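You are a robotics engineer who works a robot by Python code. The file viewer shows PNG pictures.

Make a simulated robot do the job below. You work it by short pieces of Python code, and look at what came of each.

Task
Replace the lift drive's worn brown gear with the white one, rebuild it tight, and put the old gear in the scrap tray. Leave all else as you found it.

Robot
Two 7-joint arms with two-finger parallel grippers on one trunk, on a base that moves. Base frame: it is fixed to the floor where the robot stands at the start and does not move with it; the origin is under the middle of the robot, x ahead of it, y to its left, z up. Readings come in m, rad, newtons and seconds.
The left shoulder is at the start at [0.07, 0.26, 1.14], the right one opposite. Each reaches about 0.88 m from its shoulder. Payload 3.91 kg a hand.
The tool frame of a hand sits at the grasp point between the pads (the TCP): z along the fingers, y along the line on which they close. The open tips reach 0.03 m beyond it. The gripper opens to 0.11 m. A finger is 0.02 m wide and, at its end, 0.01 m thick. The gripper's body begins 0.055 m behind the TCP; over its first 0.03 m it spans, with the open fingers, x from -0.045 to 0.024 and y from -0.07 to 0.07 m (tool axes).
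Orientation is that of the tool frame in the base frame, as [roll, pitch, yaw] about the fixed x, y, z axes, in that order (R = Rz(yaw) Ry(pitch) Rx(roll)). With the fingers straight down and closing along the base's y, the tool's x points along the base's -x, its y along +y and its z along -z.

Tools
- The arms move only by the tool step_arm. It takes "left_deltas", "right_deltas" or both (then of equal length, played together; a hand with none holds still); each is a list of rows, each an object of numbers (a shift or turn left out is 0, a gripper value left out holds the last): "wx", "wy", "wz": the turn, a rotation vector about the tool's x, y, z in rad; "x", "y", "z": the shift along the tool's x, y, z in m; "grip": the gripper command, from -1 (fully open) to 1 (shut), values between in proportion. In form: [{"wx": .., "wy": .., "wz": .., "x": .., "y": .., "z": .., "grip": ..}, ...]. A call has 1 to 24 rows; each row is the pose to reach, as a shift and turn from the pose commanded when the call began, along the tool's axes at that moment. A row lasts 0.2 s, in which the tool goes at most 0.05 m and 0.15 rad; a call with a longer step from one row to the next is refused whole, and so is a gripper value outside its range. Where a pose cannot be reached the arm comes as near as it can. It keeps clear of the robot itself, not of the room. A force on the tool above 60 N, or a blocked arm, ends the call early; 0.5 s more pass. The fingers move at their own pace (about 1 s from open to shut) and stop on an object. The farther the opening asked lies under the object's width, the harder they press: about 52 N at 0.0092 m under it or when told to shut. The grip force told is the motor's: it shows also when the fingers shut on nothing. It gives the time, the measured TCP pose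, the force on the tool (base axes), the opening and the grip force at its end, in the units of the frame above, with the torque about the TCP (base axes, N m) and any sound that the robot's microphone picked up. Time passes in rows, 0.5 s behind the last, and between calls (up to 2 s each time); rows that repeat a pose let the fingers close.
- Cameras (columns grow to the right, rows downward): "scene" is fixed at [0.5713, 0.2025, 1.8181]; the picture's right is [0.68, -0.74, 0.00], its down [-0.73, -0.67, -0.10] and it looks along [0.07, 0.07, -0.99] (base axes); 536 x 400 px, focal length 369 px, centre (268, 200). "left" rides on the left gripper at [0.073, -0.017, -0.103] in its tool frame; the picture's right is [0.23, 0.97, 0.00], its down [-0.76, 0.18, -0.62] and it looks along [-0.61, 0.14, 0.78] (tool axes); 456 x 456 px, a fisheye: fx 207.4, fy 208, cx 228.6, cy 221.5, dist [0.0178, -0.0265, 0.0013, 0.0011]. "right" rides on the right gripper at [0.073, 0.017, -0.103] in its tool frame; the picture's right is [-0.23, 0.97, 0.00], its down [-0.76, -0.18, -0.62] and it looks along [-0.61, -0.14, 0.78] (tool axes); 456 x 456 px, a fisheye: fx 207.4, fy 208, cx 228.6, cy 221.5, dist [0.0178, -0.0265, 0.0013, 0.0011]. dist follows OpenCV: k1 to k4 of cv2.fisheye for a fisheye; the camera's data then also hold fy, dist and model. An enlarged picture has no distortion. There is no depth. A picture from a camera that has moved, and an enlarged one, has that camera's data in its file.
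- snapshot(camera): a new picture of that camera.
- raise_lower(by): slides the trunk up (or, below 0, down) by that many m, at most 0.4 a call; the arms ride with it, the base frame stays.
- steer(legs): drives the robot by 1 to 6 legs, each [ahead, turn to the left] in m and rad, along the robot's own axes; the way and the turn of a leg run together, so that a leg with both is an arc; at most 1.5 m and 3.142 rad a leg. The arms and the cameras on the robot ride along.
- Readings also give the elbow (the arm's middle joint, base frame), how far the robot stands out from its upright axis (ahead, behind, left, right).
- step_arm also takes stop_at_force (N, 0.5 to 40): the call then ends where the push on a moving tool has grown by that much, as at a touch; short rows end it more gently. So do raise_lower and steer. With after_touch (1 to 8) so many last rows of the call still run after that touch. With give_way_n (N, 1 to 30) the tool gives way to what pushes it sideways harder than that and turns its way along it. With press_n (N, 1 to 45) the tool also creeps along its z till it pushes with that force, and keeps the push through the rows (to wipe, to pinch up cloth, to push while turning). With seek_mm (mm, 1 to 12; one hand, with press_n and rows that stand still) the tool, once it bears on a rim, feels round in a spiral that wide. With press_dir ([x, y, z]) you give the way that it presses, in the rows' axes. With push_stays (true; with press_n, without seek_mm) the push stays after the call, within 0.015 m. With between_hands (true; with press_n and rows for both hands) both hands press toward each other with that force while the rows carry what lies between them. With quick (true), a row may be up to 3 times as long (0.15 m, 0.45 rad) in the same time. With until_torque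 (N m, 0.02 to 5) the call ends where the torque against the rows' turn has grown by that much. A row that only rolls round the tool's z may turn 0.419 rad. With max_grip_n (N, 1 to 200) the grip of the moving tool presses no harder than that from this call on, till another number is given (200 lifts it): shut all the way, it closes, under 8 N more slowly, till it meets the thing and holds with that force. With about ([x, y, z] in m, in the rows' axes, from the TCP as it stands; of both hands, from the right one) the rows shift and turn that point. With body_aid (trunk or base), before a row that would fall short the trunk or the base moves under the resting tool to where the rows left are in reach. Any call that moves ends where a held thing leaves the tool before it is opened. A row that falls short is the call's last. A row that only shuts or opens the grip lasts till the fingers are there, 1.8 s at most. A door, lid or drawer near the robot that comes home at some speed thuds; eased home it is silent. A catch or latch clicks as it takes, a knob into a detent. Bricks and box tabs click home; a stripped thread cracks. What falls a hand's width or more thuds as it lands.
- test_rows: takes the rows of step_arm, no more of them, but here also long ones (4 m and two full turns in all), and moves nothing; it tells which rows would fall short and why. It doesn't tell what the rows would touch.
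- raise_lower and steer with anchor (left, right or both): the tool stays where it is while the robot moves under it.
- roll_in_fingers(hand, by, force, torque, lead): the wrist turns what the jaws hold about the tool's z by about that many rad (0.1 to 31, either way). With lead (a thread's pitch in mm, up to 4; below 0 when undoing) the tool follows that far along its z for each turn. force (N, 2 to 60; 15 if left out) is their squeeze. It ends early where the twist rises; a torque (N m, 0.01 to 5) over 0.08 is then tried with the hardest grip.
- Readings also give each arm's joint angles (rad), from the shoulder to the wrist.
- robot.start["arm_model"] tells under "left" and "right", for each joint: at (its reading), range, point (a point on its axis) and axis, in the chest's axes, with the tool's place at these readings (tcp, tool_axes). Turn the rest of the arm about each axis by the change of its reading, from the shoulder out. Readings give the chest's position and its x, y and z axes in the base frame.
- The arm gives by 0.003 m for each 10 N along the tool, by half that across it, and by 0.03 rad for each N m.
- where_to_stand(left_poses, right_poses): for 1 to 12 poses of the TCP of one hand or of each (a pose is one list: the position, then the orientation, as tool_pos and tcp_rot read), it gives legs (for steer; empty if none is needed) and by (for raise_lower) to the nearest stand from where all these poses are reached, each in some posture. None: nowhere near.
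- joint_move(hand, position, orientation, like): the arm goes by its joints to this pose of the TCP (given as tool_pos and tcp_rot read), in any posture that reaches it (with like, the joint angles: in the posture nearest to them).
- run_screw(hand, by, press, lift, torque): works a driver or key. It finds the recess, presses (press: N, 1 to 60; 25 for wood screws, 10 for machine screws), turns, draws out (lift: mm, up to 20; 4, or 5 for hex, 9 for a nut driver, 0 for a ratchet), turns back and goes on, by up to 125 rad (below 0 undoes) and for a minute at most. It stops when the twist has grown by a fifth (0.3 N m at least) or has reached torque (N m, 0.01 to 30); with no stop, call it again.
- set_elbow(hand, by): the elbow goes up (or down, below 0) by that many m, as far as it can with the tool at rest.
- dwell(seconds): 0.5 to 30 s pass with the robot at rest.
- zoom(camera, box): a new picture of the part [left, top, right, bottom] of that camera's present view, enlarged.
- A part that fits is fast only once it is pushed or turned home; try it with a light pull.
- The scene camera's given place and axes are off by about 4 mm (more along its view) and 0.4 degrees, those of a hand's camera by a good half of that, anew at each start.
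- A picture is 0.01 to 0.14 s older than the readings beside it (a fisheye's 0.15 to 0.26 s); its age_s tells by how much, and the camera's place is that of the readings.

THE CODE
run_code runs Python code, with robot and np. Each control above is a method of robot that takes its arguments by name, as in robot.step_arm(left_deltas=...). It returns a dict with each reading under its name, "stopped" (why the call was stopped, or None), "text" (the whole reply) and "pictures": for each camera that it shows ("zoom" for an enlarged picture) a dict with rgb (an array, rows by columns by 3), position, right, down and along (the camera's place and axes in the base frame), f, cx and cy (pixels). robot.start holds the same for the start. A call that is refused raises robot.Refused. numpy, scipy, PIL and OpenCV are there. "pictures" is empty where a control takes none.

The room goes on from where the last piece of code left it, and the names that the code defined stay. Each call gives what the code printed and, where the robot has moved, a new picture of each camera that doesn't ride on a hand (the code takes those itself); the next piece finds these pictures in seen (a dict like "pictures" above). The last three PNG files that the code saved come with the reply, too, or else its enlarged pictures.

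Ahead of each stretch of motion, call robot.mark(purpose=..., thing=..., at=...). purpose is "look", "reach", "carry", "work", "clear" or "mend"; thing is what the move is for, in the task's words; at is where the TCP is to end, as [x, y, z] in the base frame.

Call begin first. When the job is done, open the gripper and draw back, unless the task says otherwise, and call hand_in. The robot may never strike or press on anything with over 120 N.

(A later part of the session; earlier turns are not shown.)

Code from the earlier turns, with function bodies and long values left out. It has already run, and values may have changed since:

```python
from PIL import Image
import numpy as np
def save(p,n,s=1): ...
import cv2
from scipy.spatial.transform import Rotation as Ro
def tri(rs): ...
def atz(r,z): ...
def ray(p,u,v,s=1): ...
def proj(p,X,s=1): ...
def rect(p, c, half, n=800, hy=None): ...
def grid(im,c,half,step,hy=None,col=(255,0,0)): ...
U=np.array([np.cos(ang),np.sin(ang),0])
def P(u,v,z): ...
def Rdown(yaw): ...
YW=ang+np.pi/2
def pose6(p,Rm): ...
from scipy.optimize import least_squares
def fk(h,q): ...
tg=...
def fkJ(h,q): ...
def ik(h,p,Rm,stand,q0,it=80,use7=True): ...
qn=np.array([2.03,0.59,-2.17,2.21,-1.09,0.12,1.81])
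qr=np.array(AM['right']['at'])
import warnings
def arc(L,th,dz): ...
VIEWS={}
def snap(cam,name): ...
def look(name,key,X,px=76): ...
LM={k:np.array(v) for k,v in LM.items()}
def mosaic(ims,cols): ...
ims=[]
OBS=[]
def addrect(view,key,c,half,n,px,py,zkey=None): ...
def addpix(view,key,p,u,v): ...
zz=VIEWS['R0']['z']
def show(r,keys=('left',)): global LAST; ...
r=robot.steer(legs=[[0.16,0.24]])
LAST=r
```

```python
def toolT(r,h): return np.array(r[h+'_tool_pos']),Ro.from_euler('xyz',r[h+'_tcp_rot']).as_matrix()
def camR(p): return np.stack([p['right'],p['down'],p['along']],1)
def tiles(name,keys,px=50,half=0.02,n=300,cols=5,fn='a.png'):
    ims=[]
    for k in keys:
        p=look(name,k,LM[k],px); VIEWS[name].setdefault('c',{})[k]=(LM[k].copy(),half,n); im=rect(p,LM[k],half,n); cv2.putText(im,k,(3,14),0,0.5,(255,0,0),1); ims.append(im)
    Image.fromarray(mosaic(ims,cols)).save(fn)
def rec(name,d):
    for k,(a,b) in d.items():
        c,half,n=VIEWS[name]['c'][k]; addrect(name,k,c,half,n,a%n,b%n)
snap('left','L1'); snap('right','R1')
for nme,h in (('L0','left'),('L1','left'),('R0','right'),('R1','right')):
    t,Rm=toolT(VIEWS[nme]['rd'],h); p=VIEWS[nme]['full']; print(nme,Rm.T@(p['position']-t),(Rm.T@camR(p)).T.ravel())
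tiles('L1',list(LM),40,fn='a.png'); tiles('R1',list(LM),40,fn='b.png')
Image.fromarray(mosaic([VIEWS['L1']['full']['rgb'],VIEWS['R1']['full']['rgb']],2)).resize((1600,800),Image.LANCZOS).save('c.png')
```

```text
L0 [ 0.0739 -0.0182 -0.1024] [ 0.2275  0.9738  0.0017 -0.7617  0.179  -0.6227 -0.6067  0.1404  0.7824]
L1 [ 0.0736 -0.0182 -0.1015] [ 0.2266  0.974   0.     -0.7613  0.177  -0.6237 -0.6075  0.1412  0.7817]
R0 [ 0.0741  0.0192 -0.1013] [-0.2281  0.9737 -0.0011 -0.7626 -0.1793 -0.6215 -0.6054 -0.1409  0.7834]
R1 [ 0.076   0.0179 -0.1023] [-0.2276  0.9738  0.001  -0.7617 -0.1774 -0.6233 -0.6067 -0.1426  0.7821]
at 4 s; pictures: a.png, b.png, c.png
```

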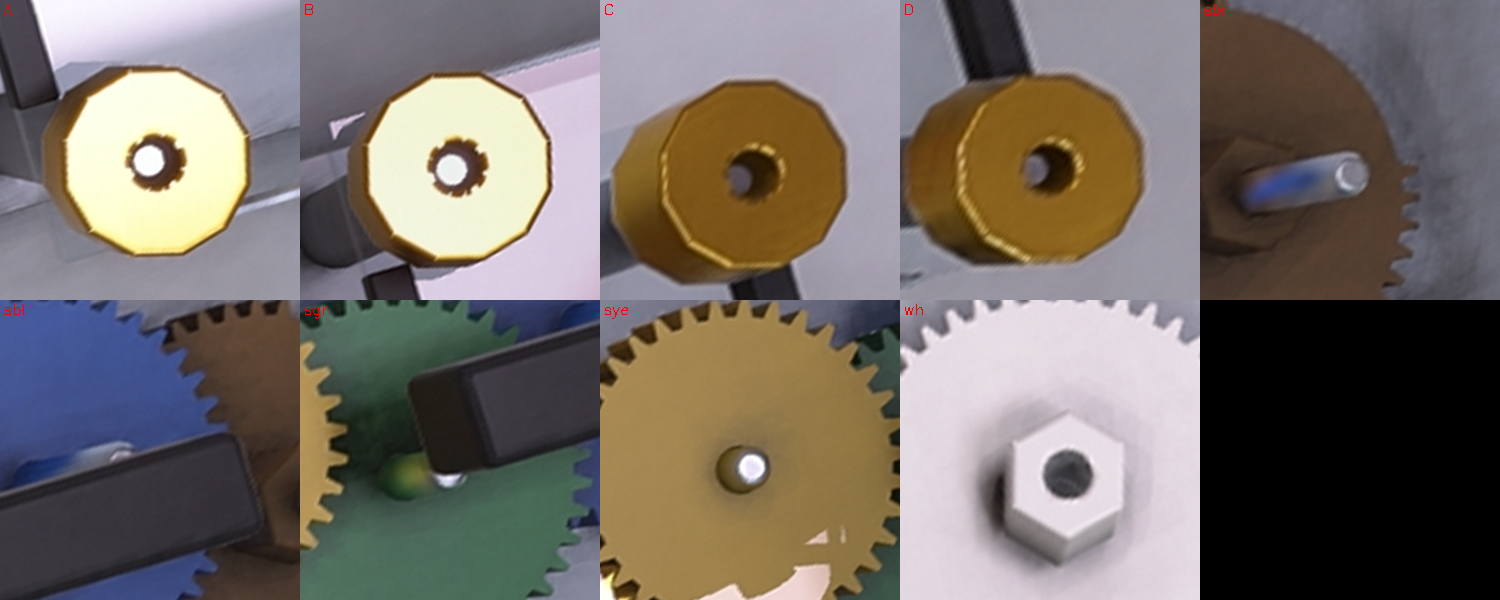

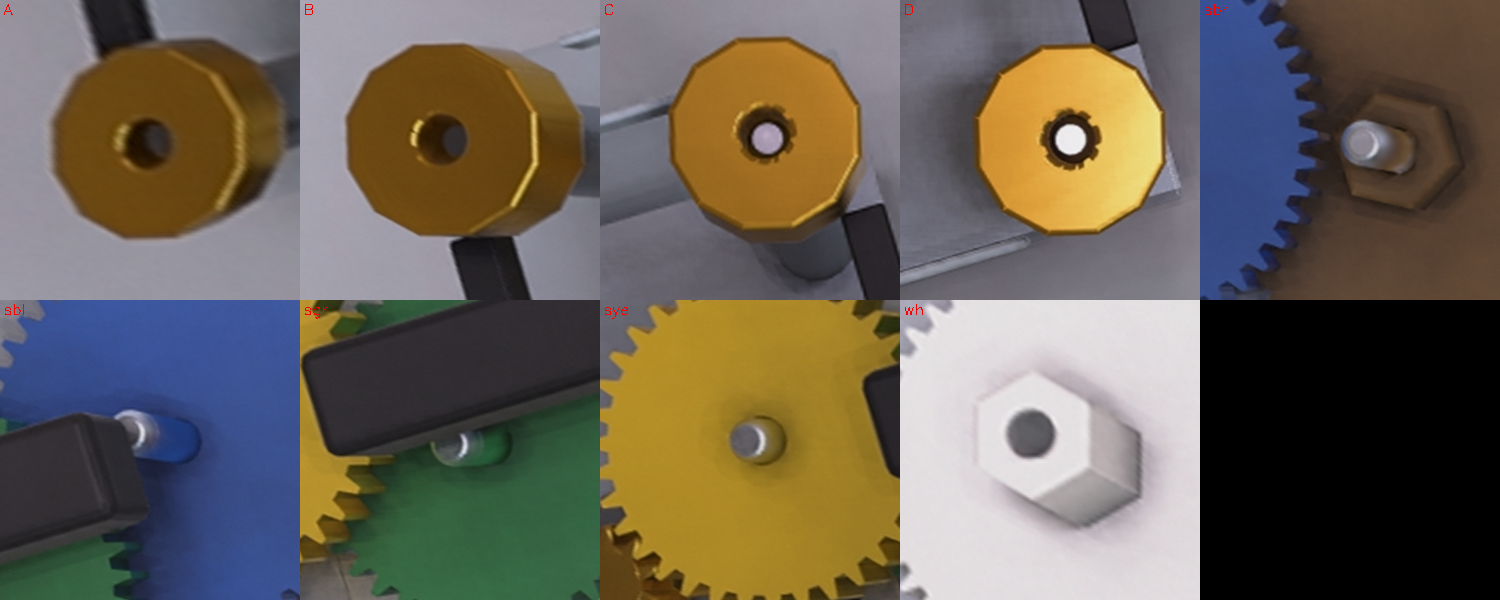

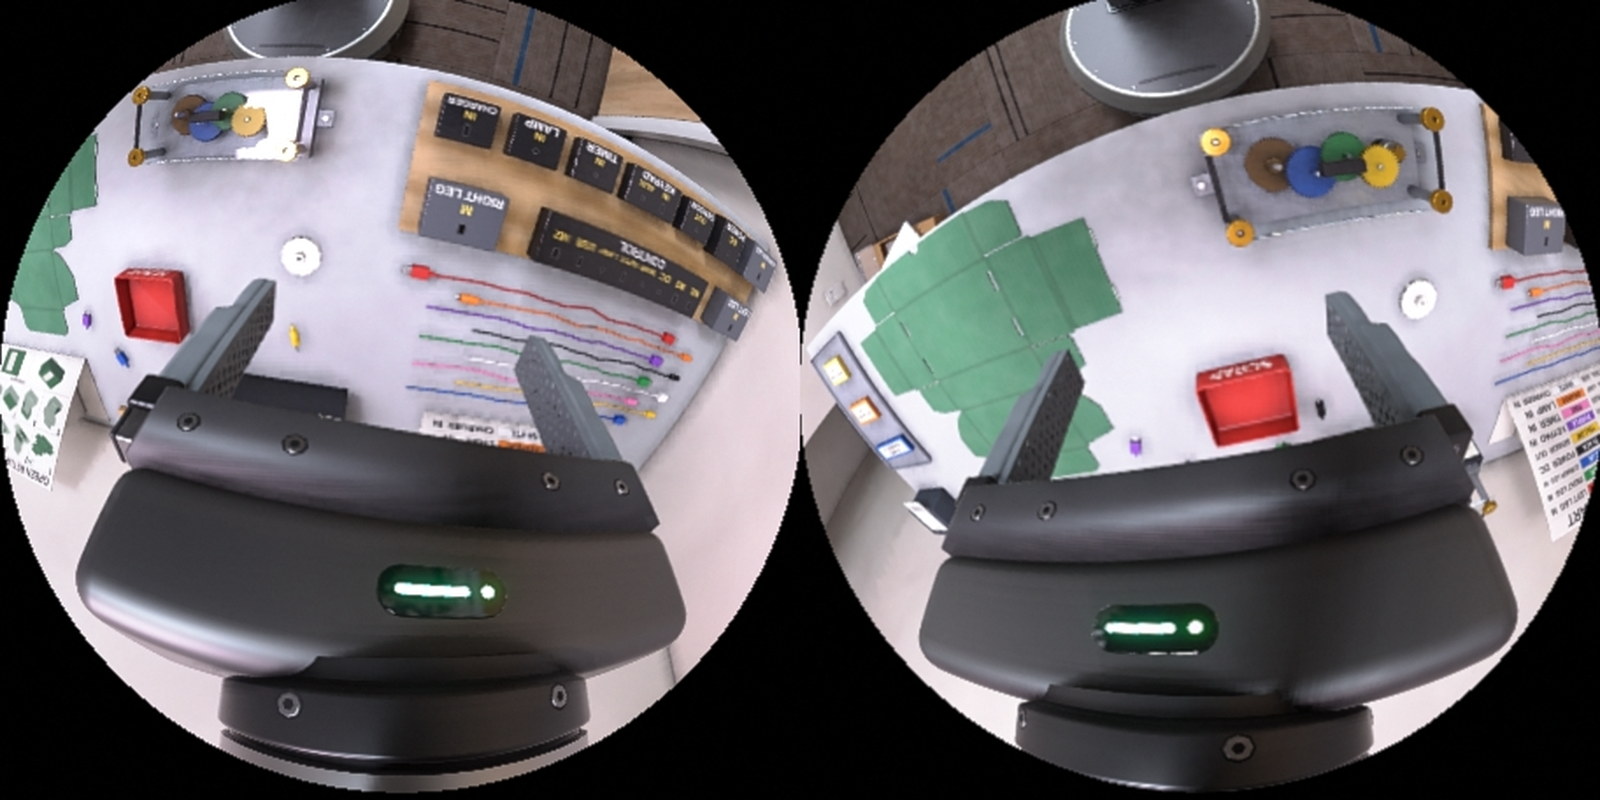

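```python
rec('L1',{'A':(157,161.5),'B':(458.5,166.5),'C':(754.5,174),'D':(1051.5,167),'sbr':(1351,175),'sye':(751,468),'wh':(1068,474)})
rec('R1',{'A':(145,144),'B':(441.5,139.5),'C':(765,133),'D':(1070,139),'sbr':(1362,143),'sye':(748,441),'wh':(1031,433),'sgr':(451,446)})
CAL={c:np.zeros(6) for c in ('left','right','scene')}; VC={}
SAMEZ=[['A','B','C','D'],['sbr','sbl','sgr','sye']]
EXTRA=[]
def campose(name,cal=None,vc=None):
    v=VIEWS[name]; p=v['full']; c=(CAL[v['cam']] if cal is None else cal)+(VC.get(name,np.zeros(6)) if vc is None else vc)
    Rc=camR(p); u_,_,vt=np.linalg.svd(Rc); Rc=u_@vt
    return p['position']+Rc@c[:3], Rc@cv2.Rodrigues(c[3:])[0]
def fix(name,p,own=True):
    t,Rc=campose(name,vc=None if own else np.zeros(6)); q=dict(p); q.update(position=t,right=Rc[:,0],down=Rc[:,1],along=Rc[:,2]); return q
def BA(sv=(0.0002,0.0004),verbose=True):
    names=sorted({o[0] for o in OBS}); keys=sorted({o[1] for o in OBS}); cams=list(CAL)
    x0=np.r_[np.concatenate([CAL[c] for c in cams]),np.concatenate([VC.get(n,np.zeros(6)) for n in names]),np.concatenate([LM[k] for k in keys])]
    def un(x):
        cal={c:x[6*i:6*i+6] for i,c in enumerate(cams)}; o=18
        vc={n:x[o+6*i:o+6*i+6] for i,n in enumerate(names)}; o+=6*len(names)
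        return cal,vc,{k:x[o+3*i:o+3*i+3] for i,k in enumerate(keys)}
    def f(x):
        cal,vc,lm=un(x); res=[]
        cp={n:campose(n,cal[VIEWS[n]['cam']],vc[n]) for n in names}
        for n,k,d in OBS:
            t,Rc=cp[n]; e=Rc.T@(lm[k]-t); res.append((e-d*(e@d))/0.00015)
        for c in cams: res.append(cal[c]/(np.r_[[0.004]*3,[0.007]*3]*(1 if c=='scene' else 0.55)))
        for n in names: res.append(vc[n]/np.r_[[sv[0]]*3,[sv[1]]*3])
        for g in SAMEZ:
            zs=np.array([lm[k][2] for k in g if k in lm]); res.append((zs-zs.mean())/0.0001)
        for k in keys: res.append((lm[k]-LM[k])/0.05)
        for e in EXTRA: res.append(np.atleast_1d(e(cal,vc,lm)))
        return np.concatenate(res)
    r=least_squares(f,x0,x_scale=1e-3,loss='soft_l1',f_scale=2.0)
    cal,vc,lm=un(r.x); cov=np.linalg.inv(r.jac.T@r.jac); sd=un(np.sqrt(np.diag(cov)))
    CAL.update(cal); VC.update(vc); LM.update(lm)
    if verbose:
        e=np.linalg.norm(r.fun[:3*len(OBS)].reshape(-1,3),axis=1)*0.15
        print('rms mm %.3f'%np.sqrt((e**2).mean()),[(o[0],o[1],round(float(a),2)) for o,a in zip(OBS,e) if a>0.25])
        for c in cams: print(c,np.round(cal[c]*1e3,2),'+-',np.round(sd[0][c]*1e3,2))
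        if verbose>1:
            for n in names: print(n,np.round(vc[n]*1e3,2))
        for k in keys: print(k,lm[k],np.round(sd[2][k]*1e3,2))
BA(verbose=2)
```

```text
rms mm 0.130 [('R0', 'sye', 0.31), ('L1', 'D', 0.26), ('R1', 'D', 0.29)]
left [-4.43  5.4  -0.68 -4.12 -1.29 -1.21] +- [1.5  1.53 1.64 1.61 1.9  1.76]
right [-2.12  0.72  3.93 -2.24  3.39  5.23] +- [1.71 1.65 1.77 1.72 1.92 1.78]
scene [-0.6  -1.58  3.41  9.09  3.08  0.14] +- [2.96 2.46 2.09 2.47 3.09 2.27]
L0 [-0.21 -0.16 -0.1   0.08 -0.24  0.15]
L1 [ 0.18  0.19  0.09 -0.12  0.23 -0.16]
R0 [ 0.02  0.15 -0.22 -0.05  0.38  0.22]
R1 [-0.04 -0.14  0.26  0.02 -0.34 -0.17]
S0 [-0.   -0.    0.01  0.02  0.01  0.  ]
A [0.467  0.3362 0.8842] [1.36 1.48 1.92]
B [0.5514 0.3611 0.8843] [1.42 1.57 1.92]
C [0.6127 0.1539 0.8843] [1.62 1.79 1.92]
D [0.5283 0.1291 0.8842] [1.56 1.73 1.91]
sbl [0.5513 0.2283 0.8637] [1.52 1.7  1.93]
sbr [0.5486 0.1892 0.8637] [1.53 1.7  1.93]
sgr [0.5288 0.2578 0.8637] [1.45 1.62 1.93]
sye [0.5324 0.2926 0.8636] [1.44 1.59 1.93]
wh [0.6975 0.4172 0.818 ] [1.6  1.77 2.04]
at 4 s; pictures: none, as the robot has not moved
```

```python
def stand():
    x,y,th=LAST['robot x, y, heading']; return (x,y,th,LAST['chest position'][2]-1.1407)
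YN=np.radians(61.3)
p=np.array([LM['B'][0],LM['B'][1],0.99])
q,e,m,el=ik('left',p,Rdown(YN),stand(),qn,use7=False); print(q,e,m,el)
robot.mark(purpose='reach',thing='far-left thumb nut of the lift drive',at=[float(a) for a in p])
ps=pose6(p,Rdown(YN))
r=robot.joint_move(hand='left',position=ps[:3],orientation=ps[3:],like=[float(a) for a in q]); show(r,('left','right')); print(r['left_elbow'],r['chest position'])
snap('left','L2'); tiles('L2',list(LM),60,fn='a.png'); save(VIEWS['L2']['full'],'b.png',2)
```

```text
[ 1.8482  0.5438 -2.1539  2.0173 -1.0786  0.034   0.6661] 2.2887833992611187e-16 0.3875225615076274 [0.3988 0.4336 0.0762]
t=9.8 stopped=None
 left p=[0.5515, 0.3619, 0.9895] rot=[-3.139, -0.005, 1.071] F=[-0.6, 0.9, -0.3] M=[-0.01, -0.01, 0.01] w=0.1098 ff=0.0
   q=[1.819, 0.555, -2.101, 2.025, -1.129, 0.019, 0.674]
 right p=[0.6035, 0.118, 1.1164] rot=[3.141, 0.0, -2.897] F=[-0.6, 0.5, -0.5] M=[-0.02, 0.02, 0.0] w=0.1096 ff=0.0
   q=[1.941, 0.044, -1.754, 1.789, -1.326, 0.325, -2.964]
[0.4399, 0.5415, 1.3582] [0.1589, 0.0193, 1.2899]
at 10 s; pictures: scene, a.png, b.png
```

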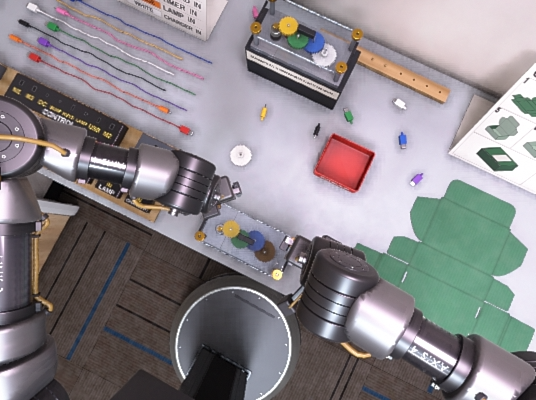

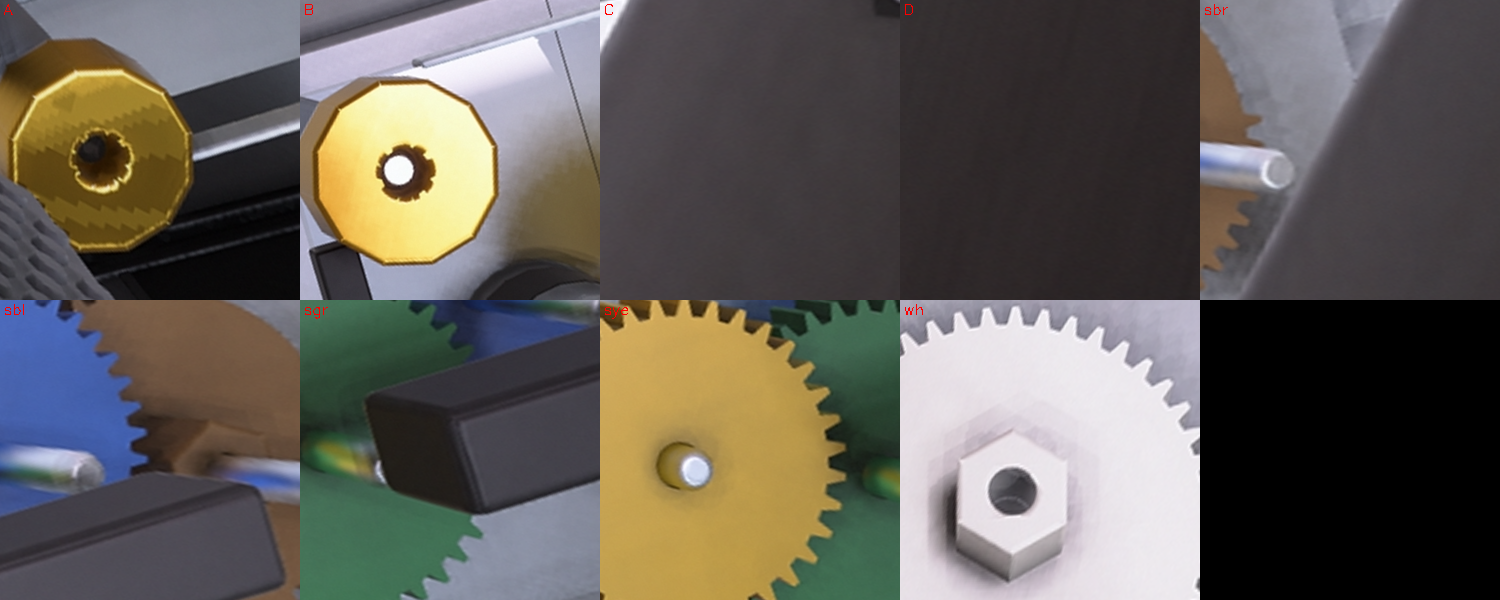

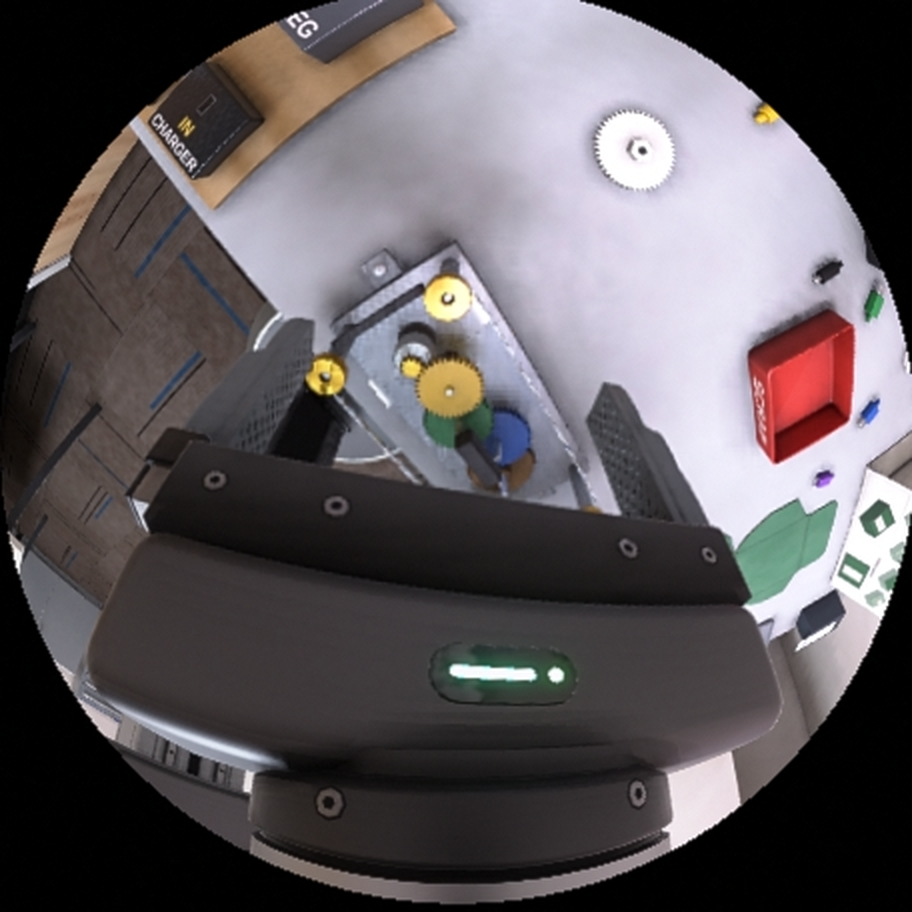

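```python
rec('L2',{'A':(102,160.5),'B':(405.5,173),'sbr':(1275,170),'sbl':(88,471),'sye':(695,470),'wh':(1012,491)})
BA(verbose=2)
t,Rm=toolT(LAST,'left'); p=VIEWS['L2']['full']; print(Rm.T@(p['position']-t),(Rm.T@camR(p)).T.ravel())
ims=[]
for s in (-1,1):
    X=t+Rm@np.array([0,s*0.055,0.02]); p=look('L2','f%d'%s,X,76); q=fix('L2',p)
    im=cv2.resize(p['rgb'],None,fx=2,fy=2,interpolation=cv2.INTER_CUBIC)
    pts=np.array([[0.01,s*0.055,0.0],[0.01,s*0.055,0.03],[-0.01,s*0.055,0.03],[-0.01,s*0.055,0.0]])
    uv=proj(q,t+pts@Rm.T,2); cv2.polylines(im,[np.round(uv).astype('i4')],False,(255,0,0),1); ims.append(im)
Image.fromarray(mosaic(ims,2)).save('a.png')
```

```text
rms mm 0.153 [('R0', 'sye', 0.38), ('L1', 'B', 0.29), ('L1', 'D', 0.25), ('L1', 'wh', 0.26), ('R1', 'D', 0.33)]
left [-0.86  3.65 -3.12 -3.7   1.61 -1.61] +- [0.37 1.18 1.46 0.93 1.42 1.48]
right [ 1.22 -1.96  1.94 -1.44  6.66  4.24] +- [0.7  1.31 1.53 1.38 1.67 1.48]
scene [-3.   -0.69  5.31  9.32 -0.56 -1.82] +- [2.91 2.08 2.09 2.16 3.05 1.98]
L0 [-0.41 -0.3  -0.26  0.31 -0.38 -0.1 ]
L1 [ 0.26  0.29  0.31 -0.35  0.46 -0.2 ]
L2 [ 0.06  0.03 -0.04 -0.   -0.04  0.3 ]
R0 [-0.    0.16 -0.22 -0.06  0.39  0.14]
R1 [ 0.01 -0.18  0.24  0.04 -0.32 -0.1 ]
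S0 [-0.01 -0.    0.01  0.03 -0.   -0.01]
A [0.4628 0.3393 0.8856] [0.24 0.25 1.89]
B [0.5469 0.3644 0.8857] [0.23 0.23 1.89]
C [0.6085 0.1579 0.8856] [0.51 0.45 1.89]
D [0.5245 0.1331 0.8855] [0.52 0.46 1.89]
sbl [0.5472 0.2318 0.8651] [0.38 0.37 1.89]
sbr [0.5446 0.193  0.865 ] [0.42 0.38 1.89]
sgr [0.5247 0.2613 0.8651] [0.33 0.31 1.89]
sye [0.5282 0.2961 0.8651] [0.28 0.27 1.89]
wh [0.6923 0.4207 0.8198] [0.37 0.38 1.96]
[ 0.0724 -0.0164 -0.1021] [ 0.2263  0.9741  0.0003 -0.7614  0.1772 -0.6235 -0.6073  0.1408  0.7819]
at 10 s; pictures: a.png
```

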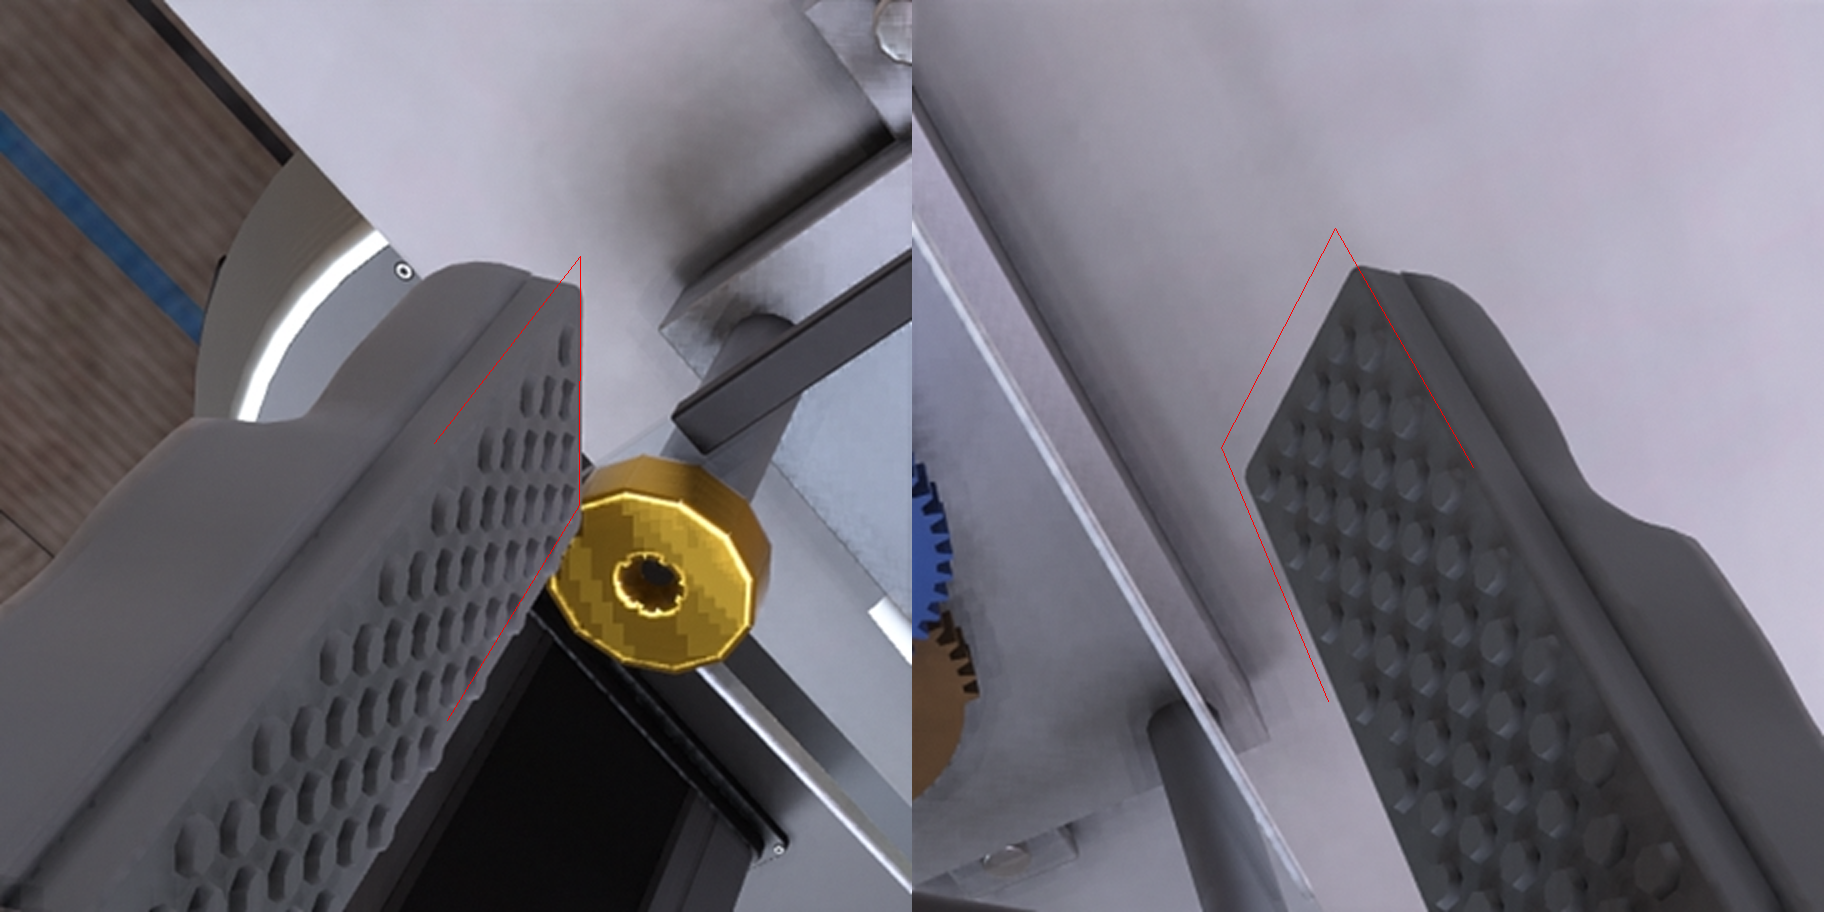

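```python
MOUNT={'left':(np.array([0.073,-0.0172,-0.1027]),np.array([[0.2266,0.974,0.0],[-0.7614,0.1775,-0.6235],[-0.6072,0.141,0.7819]]).T),
       'right':(np.array([0.0733,0.0172,-0.1027]),np.array([[-0.2266,0.974,0.0],[-0.7614,-0.1775,-0.6235],[-0.6072,-0.141,0.7819]]).T)}
for h in MOUNT:
    u_,_,vt=np.linalg.svd(MOUNT[h][1]); MOUNT[h]=(MOUNT[h][0],u_@vt)
def mount(h,c=None):
    c=CAL[h] if c is None else c; t,Rc=MOUNT[h]; return t+Rc@c[:3],Rc@cv2.Rodrigues(c[3:])[0]
def cdir(p,u,v):
    d=np.array([(u-p['cx'])/p['f'],(v-p['cy'])/p['f'],1.]); return d/np.linalg.norm(d)
zz=VIEWS['L2']['z']
FD={'left':[cdir(zz['f-1'],580/2,289/2),cdir(zz['f-1'],580/2,513/2),cdir(zz['f1'],443/2,268/2),cdir(zz['f1'],333/2,477/2)]}
def tipres(h,c):
    t,Rc=mount(h,c); pts=[]
    for d in FD[h]:
        w=Rc@d; pts.append(t+w*(0.03-t[2])/w[2])
    return np.array(pts)
print(tipres('left',CAL['left'])); print(tipres('left',np.zeros(6)))
def exL(cal,vc,lm):
    p=tipres('left',cal['left'])
    return [p[:,0].mean()/0.0005,p[:,1].mean()/0.0003,((p[2:,1].mean()-p[:2,1].mean())/2-0.0556)/0.0003]
EXTRA[:]=[exL]
BA(sv=(0.0004,0.0007),verbose=2); print(tipres('left',CAL['left']))
```

```text
[[ 0.0078 -0.056   0.03  ]
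 [-0.0104 -0.0559  0.03  ]
 [ 0.0076  0.0574  0.03  ]
 [-0.012   0.0575  0.03  ]]
[[ 0.0118 -0.0543  0.03  ]
 [-0.0058 -0.0542  0.03  ]
 [ 0.0113  0.055   0.03  ]
 [-0.0075  0.055   0.03  ]]
rms mm 0.131 [('R0', 'sye', 0.31), ('R1', 'D', 0.26)]
left [-0.84  2.02 -0.99 -3.17  0.56 -1.43] +- [0.37 0.41 0.57 1.01 1.69 1.8 ]
right [ 0.84 -3.47  3.44 -0.76  5.42  4.31] +- [0.93 0.93 0.91 1.55 1.9  1.89]
scene [-3.09 -0.83  7.27  8.5  -0.18 -1.17] +- [2.94 2.12 1.69 2.27 3.11 2.39]
L0 [-0.43 -0.37 -0.4   0.15 -0.19 -0.15]
L1 [ 0.54  0.46  0.46 -0.05  0.44 -0.46]
L2 [ 0.25  0.29 -0.01 -0.34 -0.04  0.64]
R0 [-0.26  0.16 -0.43  0.08  0.4   0.14]
R1 [ 0.29 -0.26  0.58 -0.11 -0.24 -0.01]
S0 [-0.03 -0.01  0.05  0.07 -0.   -0.01]
A [0.4627 0.3391 0.8829] [0.37 0.37 0.87]
B [0.5469 0.3641 0.8829] [0.35 0.35 0.87]
C [0.6083 0.1575 0.8829] [0.65 0.65 0.87]
D [0.5242 0.1327 0.8828] [0.66 0.66 0.87]
sbl [0.5471 0.2314 0.8624] [0.51 0.53 0.89]
sbr [0.5444 0.1927 0.8623] [0.56 0.56 0.89]
sgr [0.5245 0.261  0.8624] [0.45 0.46 0.89]
sye [0.528  0.2958 0.8623] [0.4  0.41 0.89]
wh [0.6923 0.4204 0.8168] [0.55 0.53 1.04]
[[ 0.0091 -0.0554  0.03  ]
 [-0.0088 -0.0553  0.03  ]
 [ 0.0089  0.0557  0.03  ]
 [-0.0103  0.0559  0.03  ]]
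at 10 s; pictures: none, as the robot has not moved
```

```python
def circ(c,r,n=48,a0=0):
    a=a0+np.arange(n)*2*np.pi/n; return np.array(c)+np.stack([r*np.cos(a),r*np.sin(a),0*a],1)
def draw(im,q,X,s,col=(255,0,0),closed=True):
    cv2.polylines(im,[np.round((proj(q,X,s)-0.5)*16).astype('i4')],closed,col,1,cv2.LINE_AA,4)
def big(p,s=2): return cv2.resize(p['rgb'],None,fx=s,fy=s,interpolation=cv2.INTER_CUBIC)
ims=[]
for v,k in (('R0','D'),('L0','C'),('L1','D'),('R1','B')):
    p=VIEWS[v]['z'][k]; q=fix(v,p); im=big(p,1.6)
    draw(im,q,circ(LM[k],0.013,12,np.radians(16.3)),1.6); draw(im,q,circ(LM[k]-[0,0,0.01],0.013,12,np.radians(16.3)),1.6,(0,0,255)); ims.append(im)
Image.fromarray(mosaic(ims,2)).save('a.png')
ims=[]
for v,k in (('L0','B'),('L1','B'),('L2','B'),('R1','B'),('L0','C'),('L1','C'),('R1','C'),('S0','C')):
    c=LM[k]+(-0.012*U)+[0,0,-0.01]; ims.append(grid(rect(fix(v,VIEWS[v]['z'][k]),c,0.02,400),c,0.02,0.005))
Image.fromarray(mosaic(ims,4)).save('b.png')
```

```text
at 10 s; pictures: a.png, b.png
```

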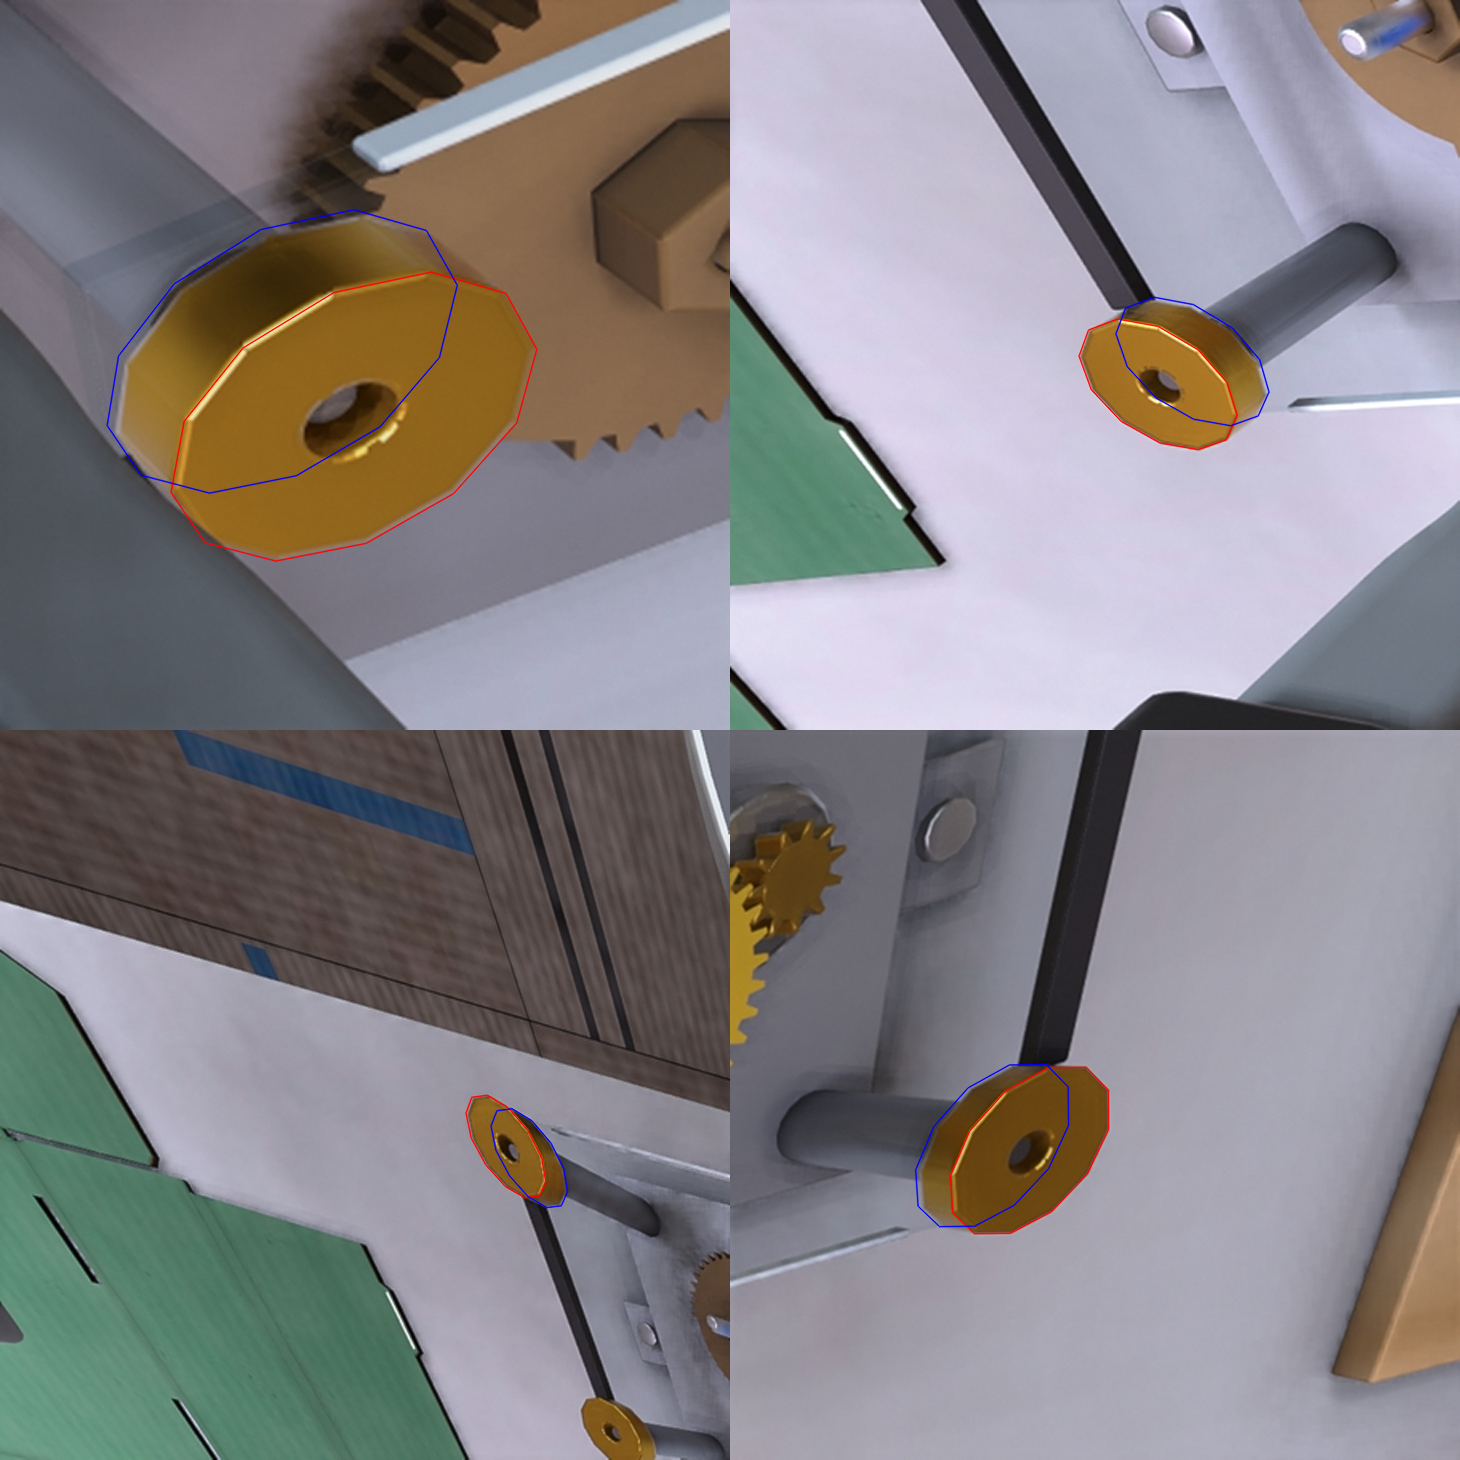

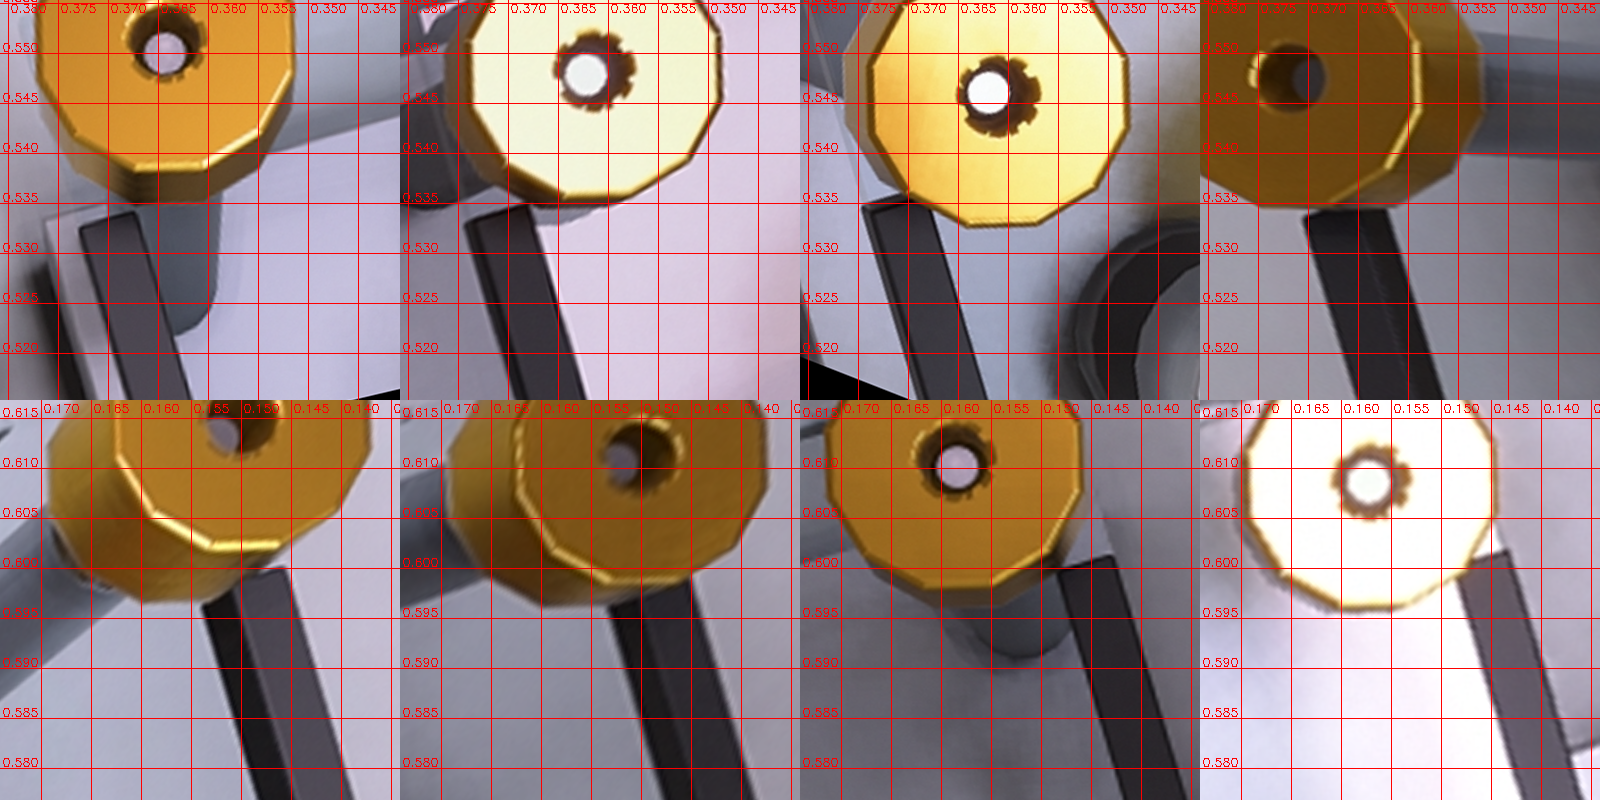

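```python
from scipy.spatial.transform import Slerp
CMD={'left':(np.array([0.5514,0.3611,0.99]),Rdown(YN)),'right':(np.array([0.6033,0.118,1.1162]),Rdown(-2.897))}
def G(w): return float(np.clip(1-2*w/0.11,-1,1))
def path(h,wps,vmax=0.035,rmax=0.12,round_=0.0,n=None,slow_end=0.0):
    # wps: list of (pos,R). smooth timing along a polyline with rounded corners
    p0,R0=CMD[h]; ps=[p0]+[np.array(w[0],float) for w in wps]; Rs=[R0]+[w[1] for w in wps]
    D=[];Rv=[]
    for i in range(len(ps)-1):
        an=np.linalg.norm(Ro.from_matrix(Rs[i+1]@Rs[i].T).as_rotvec()); L=np.linalg.norm(ps[i+1]-ps[i])
        m=max(2,int(max(L/0.0005,an/(0.0005*rmax/vmax)))); sl=Slerp([0,1],Ro.from_matrix([Rs[i],Rs[i+1]]))
        tt=np.arange(m)/m; D.append(ps[i]+tt[:,None]*(ps[i+1]-ps[i])); Rv.append((Ro.from_matrix(R0).inv()*sl(tt)).as_rotvec())
    D=np.vstack(D+[ps[-1][None]]); Rv=np.vstack(Rv+[Ro.from_matrix(R0.T@Rs[-1]).as_rotvec()[None]]); X=np.c_[D,Rv]
    k=int(round_/0.0005)
    if k>0 and len(X)>k+1:
        Xp=np.vstack([2*X[0]-X[k:0:-1],X,2*X[-1]-X[-2:-k-2:-1]]); ker=np.ones(2*k+1)/(2*k+1)
        X=np.stack([np.convolve(Xp[:,j],ker,'valid') for j in range(6)],1)
    ds=np.maximum(np.linalg.norm(np.diff(X[:,:3],axis=0),axis=1),np.linalg.norm(np.diff(X[:,3:],axis=0),axis=1)*vmax/rmax)+1e-9
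    s=np.r_[0,np.cumsum(ds)]; sm=(s[1:]+s[:-1])/2; acc=0.014
    v=np.minimum(vmax,np.minimum(np.sqrt(2*acc*sm+0.002**2),np.sqrt(2*acc*(0.5 if slow_end else 1)*(s[-1]-sm)+0.002**2)))
    T=np.r_[0,np.cumsum(ds/v)]; n=n or int(np.ceil(T[-1])); tq=np.arange(1,n+1)/n*T[-1]
    Y=np.stack([np.interp(tq,T,X[:,j]) for j in range(6)],1)
    return [(y[:3],R0@Ro.from_rotvec(y[3:]).as_matrix()) for y in Y]
def rows(h,poses,grip=None):
    p0,R0=CMD[h]; out=[]
    for i,(p,Rm) in enumerate(poses):
        d=R0.T@(p-p0); w=Ro.from_matrix(R0.T@Rm).as_rotvec()
        r={k:float(a) for k,a in zip(('x','y','z','wx','wy','wz'),np.r_[d,w])}
        g=grip[i] if isinstance(grip,(list,tuple)) else grip
        if g is not None: r['grip']=g
        out.append(r)
    return out
def resync(h,keepR=False):
    t,Rm=toolT(LAST,h); CMD[h]=(t,CMD[h][1] if keepR else Rm)
def run(left=None,right=None,gl=None,gr=None,test=True,**kw):
    n=max(len(a) for a in (left,right) if a); a={}
    for h,ps,g in (('left',left,gl),('right',right,gr)):
        if ps:
            ps=ps+[ps[-1]]*(n-len(ps))
            if isinstance(g,list): g=g+[g[-1]]*(n-len(g))
            a[h+'_deltas']=rows(h,ps,g)
    if test:
        tt=robot.test_rows(**a)['text']
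        if 'short' in tt and 'no row' not in tt.lower() and 'none' not in tt.lower(): print('TEST:',tt); raise RuntimeError('rows fall short')
    r=robot.step_arm(**a,**kw); hs=[h for h,ps in (('left',left),('right',right)) if ps]
    show(r,hs)
    extra=[l for l in r['text'].split('\n') if not any(l.startswith(x) for x in ('time_s','left_','right_','trunk travel','robot x','stands out','chest'))]
    if extra: print(' >>',extra)
    for h,ps in (('left',left),('right',right)):
        if ps:
            if r['stopped'] or any(k in kw for k in ('press_n','give_way_n')): resync(h,keepR=not any(k in kw for k in ('give_way_n','until_torque')))
            else: CMD[h]=ps[-1]
    return r
pl=path('left',[([LM['B'][0],LM['B'][1],0.96],Rdown(YN)),([LM['B'][0],LM['B'][1],0.906],Rdown(YN))],vmax=0.015,round_=0.01,slow_end=1)
pr=path('right',[(P(0.02,-0.40,1.03),Rdown(np.radians(150)))])
print(len(pl),len(pr))
print(robot.test_rows(right_deltas=rows('right',pr))['text'])
print(robot.test_rows(left_deltas=rows('left',pl))['text'])
```

```text
7 10
every row is in reach
every row is in reach
at 10 s; pictures: scene
```

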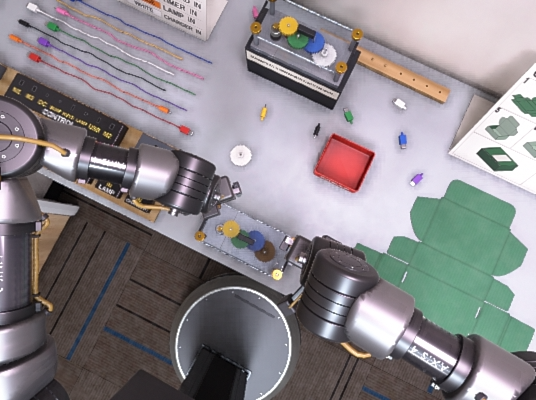

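```python
def run(left=None,right=None,gl=None,gr=None,test=True,**kw):
    n=max(len(a) for a in (left,right) if a); a={}
    for h,ps,g in (('left',left,gl),('right',right,gr)):
        if ps:
            ps=ps+[ps[-1]]*(n-len(ps))
            if isinstance(g,list): g=g+[g[-1]]*(n-len(g))
            a[h+'_deltas']=rows(h,ps,g)
    if test:
        tt=robot.test_rows(**a)['text']
        if 'every row is in reach' not in tt or 'short' in tt: print('TEST:',tt); raise RuntimeError('rows fall short')
    r=robot.step_arm(**a,**kw); hs=[h for h,ps in (('left',left),('right',right)) if ps]
    show(r,hs); ex(r)
    for h,ps in (('left',left),('right',right)):
        if ps:
            if r['stopped'] or any(k in kw for k in ('press_n','give_way_n')): resync(h,keepR=not any(k in kw for k in ('give_way_n','until_torque')))
            else: CMD[h]=ps[-1]
    return r
def ex(r):
    extra=[l for l in r['text'].split('\n') if not any(l.startswith(x) for x in ('time_s','left_tool','left_tcp','left_contact_force:','left_moment:','left_grip_w','left_finger','left_joint','left_elbow','right_','trunk travel','robot x','stands out','chest'))]
    if extra: print(' >>',extra)
robot.mark(purpose='reach',thing='far-left thumb nut of the lift drive',at=[float(LM['B'][0]),float(LM['B'][1]),0.906])
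pl=path('left',[([LM['B'][0],LM['B'][1],0.96],Rdown(YN)),([LM['B'][0],LM['B'][1],0.906],Rdown(YN))],vmax=0.015,round_=0.01,slow_end=1,n=10)
r=run(left=pl,right=pr,gl=G(0.040))
def pred(name,X): return X
def tiles(name,keys,px=50,half=0.02,n=300,cols=5,fn='a.png',cross=True):
    ims=[]
    for k in keys:
        u=proj(fix(name,VIEWS[name]['full']),LM[k])[0]
        p=look(name,k,LM[k],px); q=fix(name,p); VIEWS[name].setdefault('c',{})[k]=(LM[k].copy(),half,n,q); im=rect(q,LM[k],half,n); cv2.putText(im,k,(3,14),0,0.5,(255,0,0),1); ims.append(im)
    Image.fromarray(mosaic(ims,cols)).save(fn)
def rec(name,d):
    for k,(a,b) in d.items():
        c,half,n,q=VIEWS[name]['c'][k]; X=np.array([c[0]+half-(b%n)*2*half/n,c[1]+half-(a%n)*2*half/n,c[2]])
        dd=camR(q).T@(X-q['position']); OBS[:]=[o for o in OBS if not(o[0]==name and o[1]==k)]; OBS.append((name,k,dd/np.linalg.norm(dd)))
p=snap('left','L3'); save(p,'b.png',2); tiles('L3',['B','A','wh'],76,n=400)
snap('right','R2'); p=look('R2','B',LM['B'],50); save(p,'c.png',2)
```

```text
t=12.4 stopped=None
 left p=[0.5464, 0.365, 0.906] rot=[-3.14, 0.0, 1.07] F=[0.3, 0.9, -0.6] M=[0.01, -0.02, -0.01] w=0.0401 ff=0.1
   q=[1.635, 0.545, -2.15, 1.925, -1.037, -0.127, 0.583]
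 right p=[0.6637, -0.1317, 1.0291] rot=[-3.14, 0.002, 2.619] F=[-0.7, 0.0, 0.4] M=[0.01, -0.01, 0.02] w=0.1096 ff=0.1
   q=[1.885, 0.675, -2.039, 2.098, -1.22, 0.079, -2.567]
 >> ["left joints allow a turn about the tool's z of: [3.665, -2.443]", "right joints allow a turn about the tool's z of: [5.585, -0.349]"]
at 12 s; pictures: scene, b.png, a.png, c.png
```

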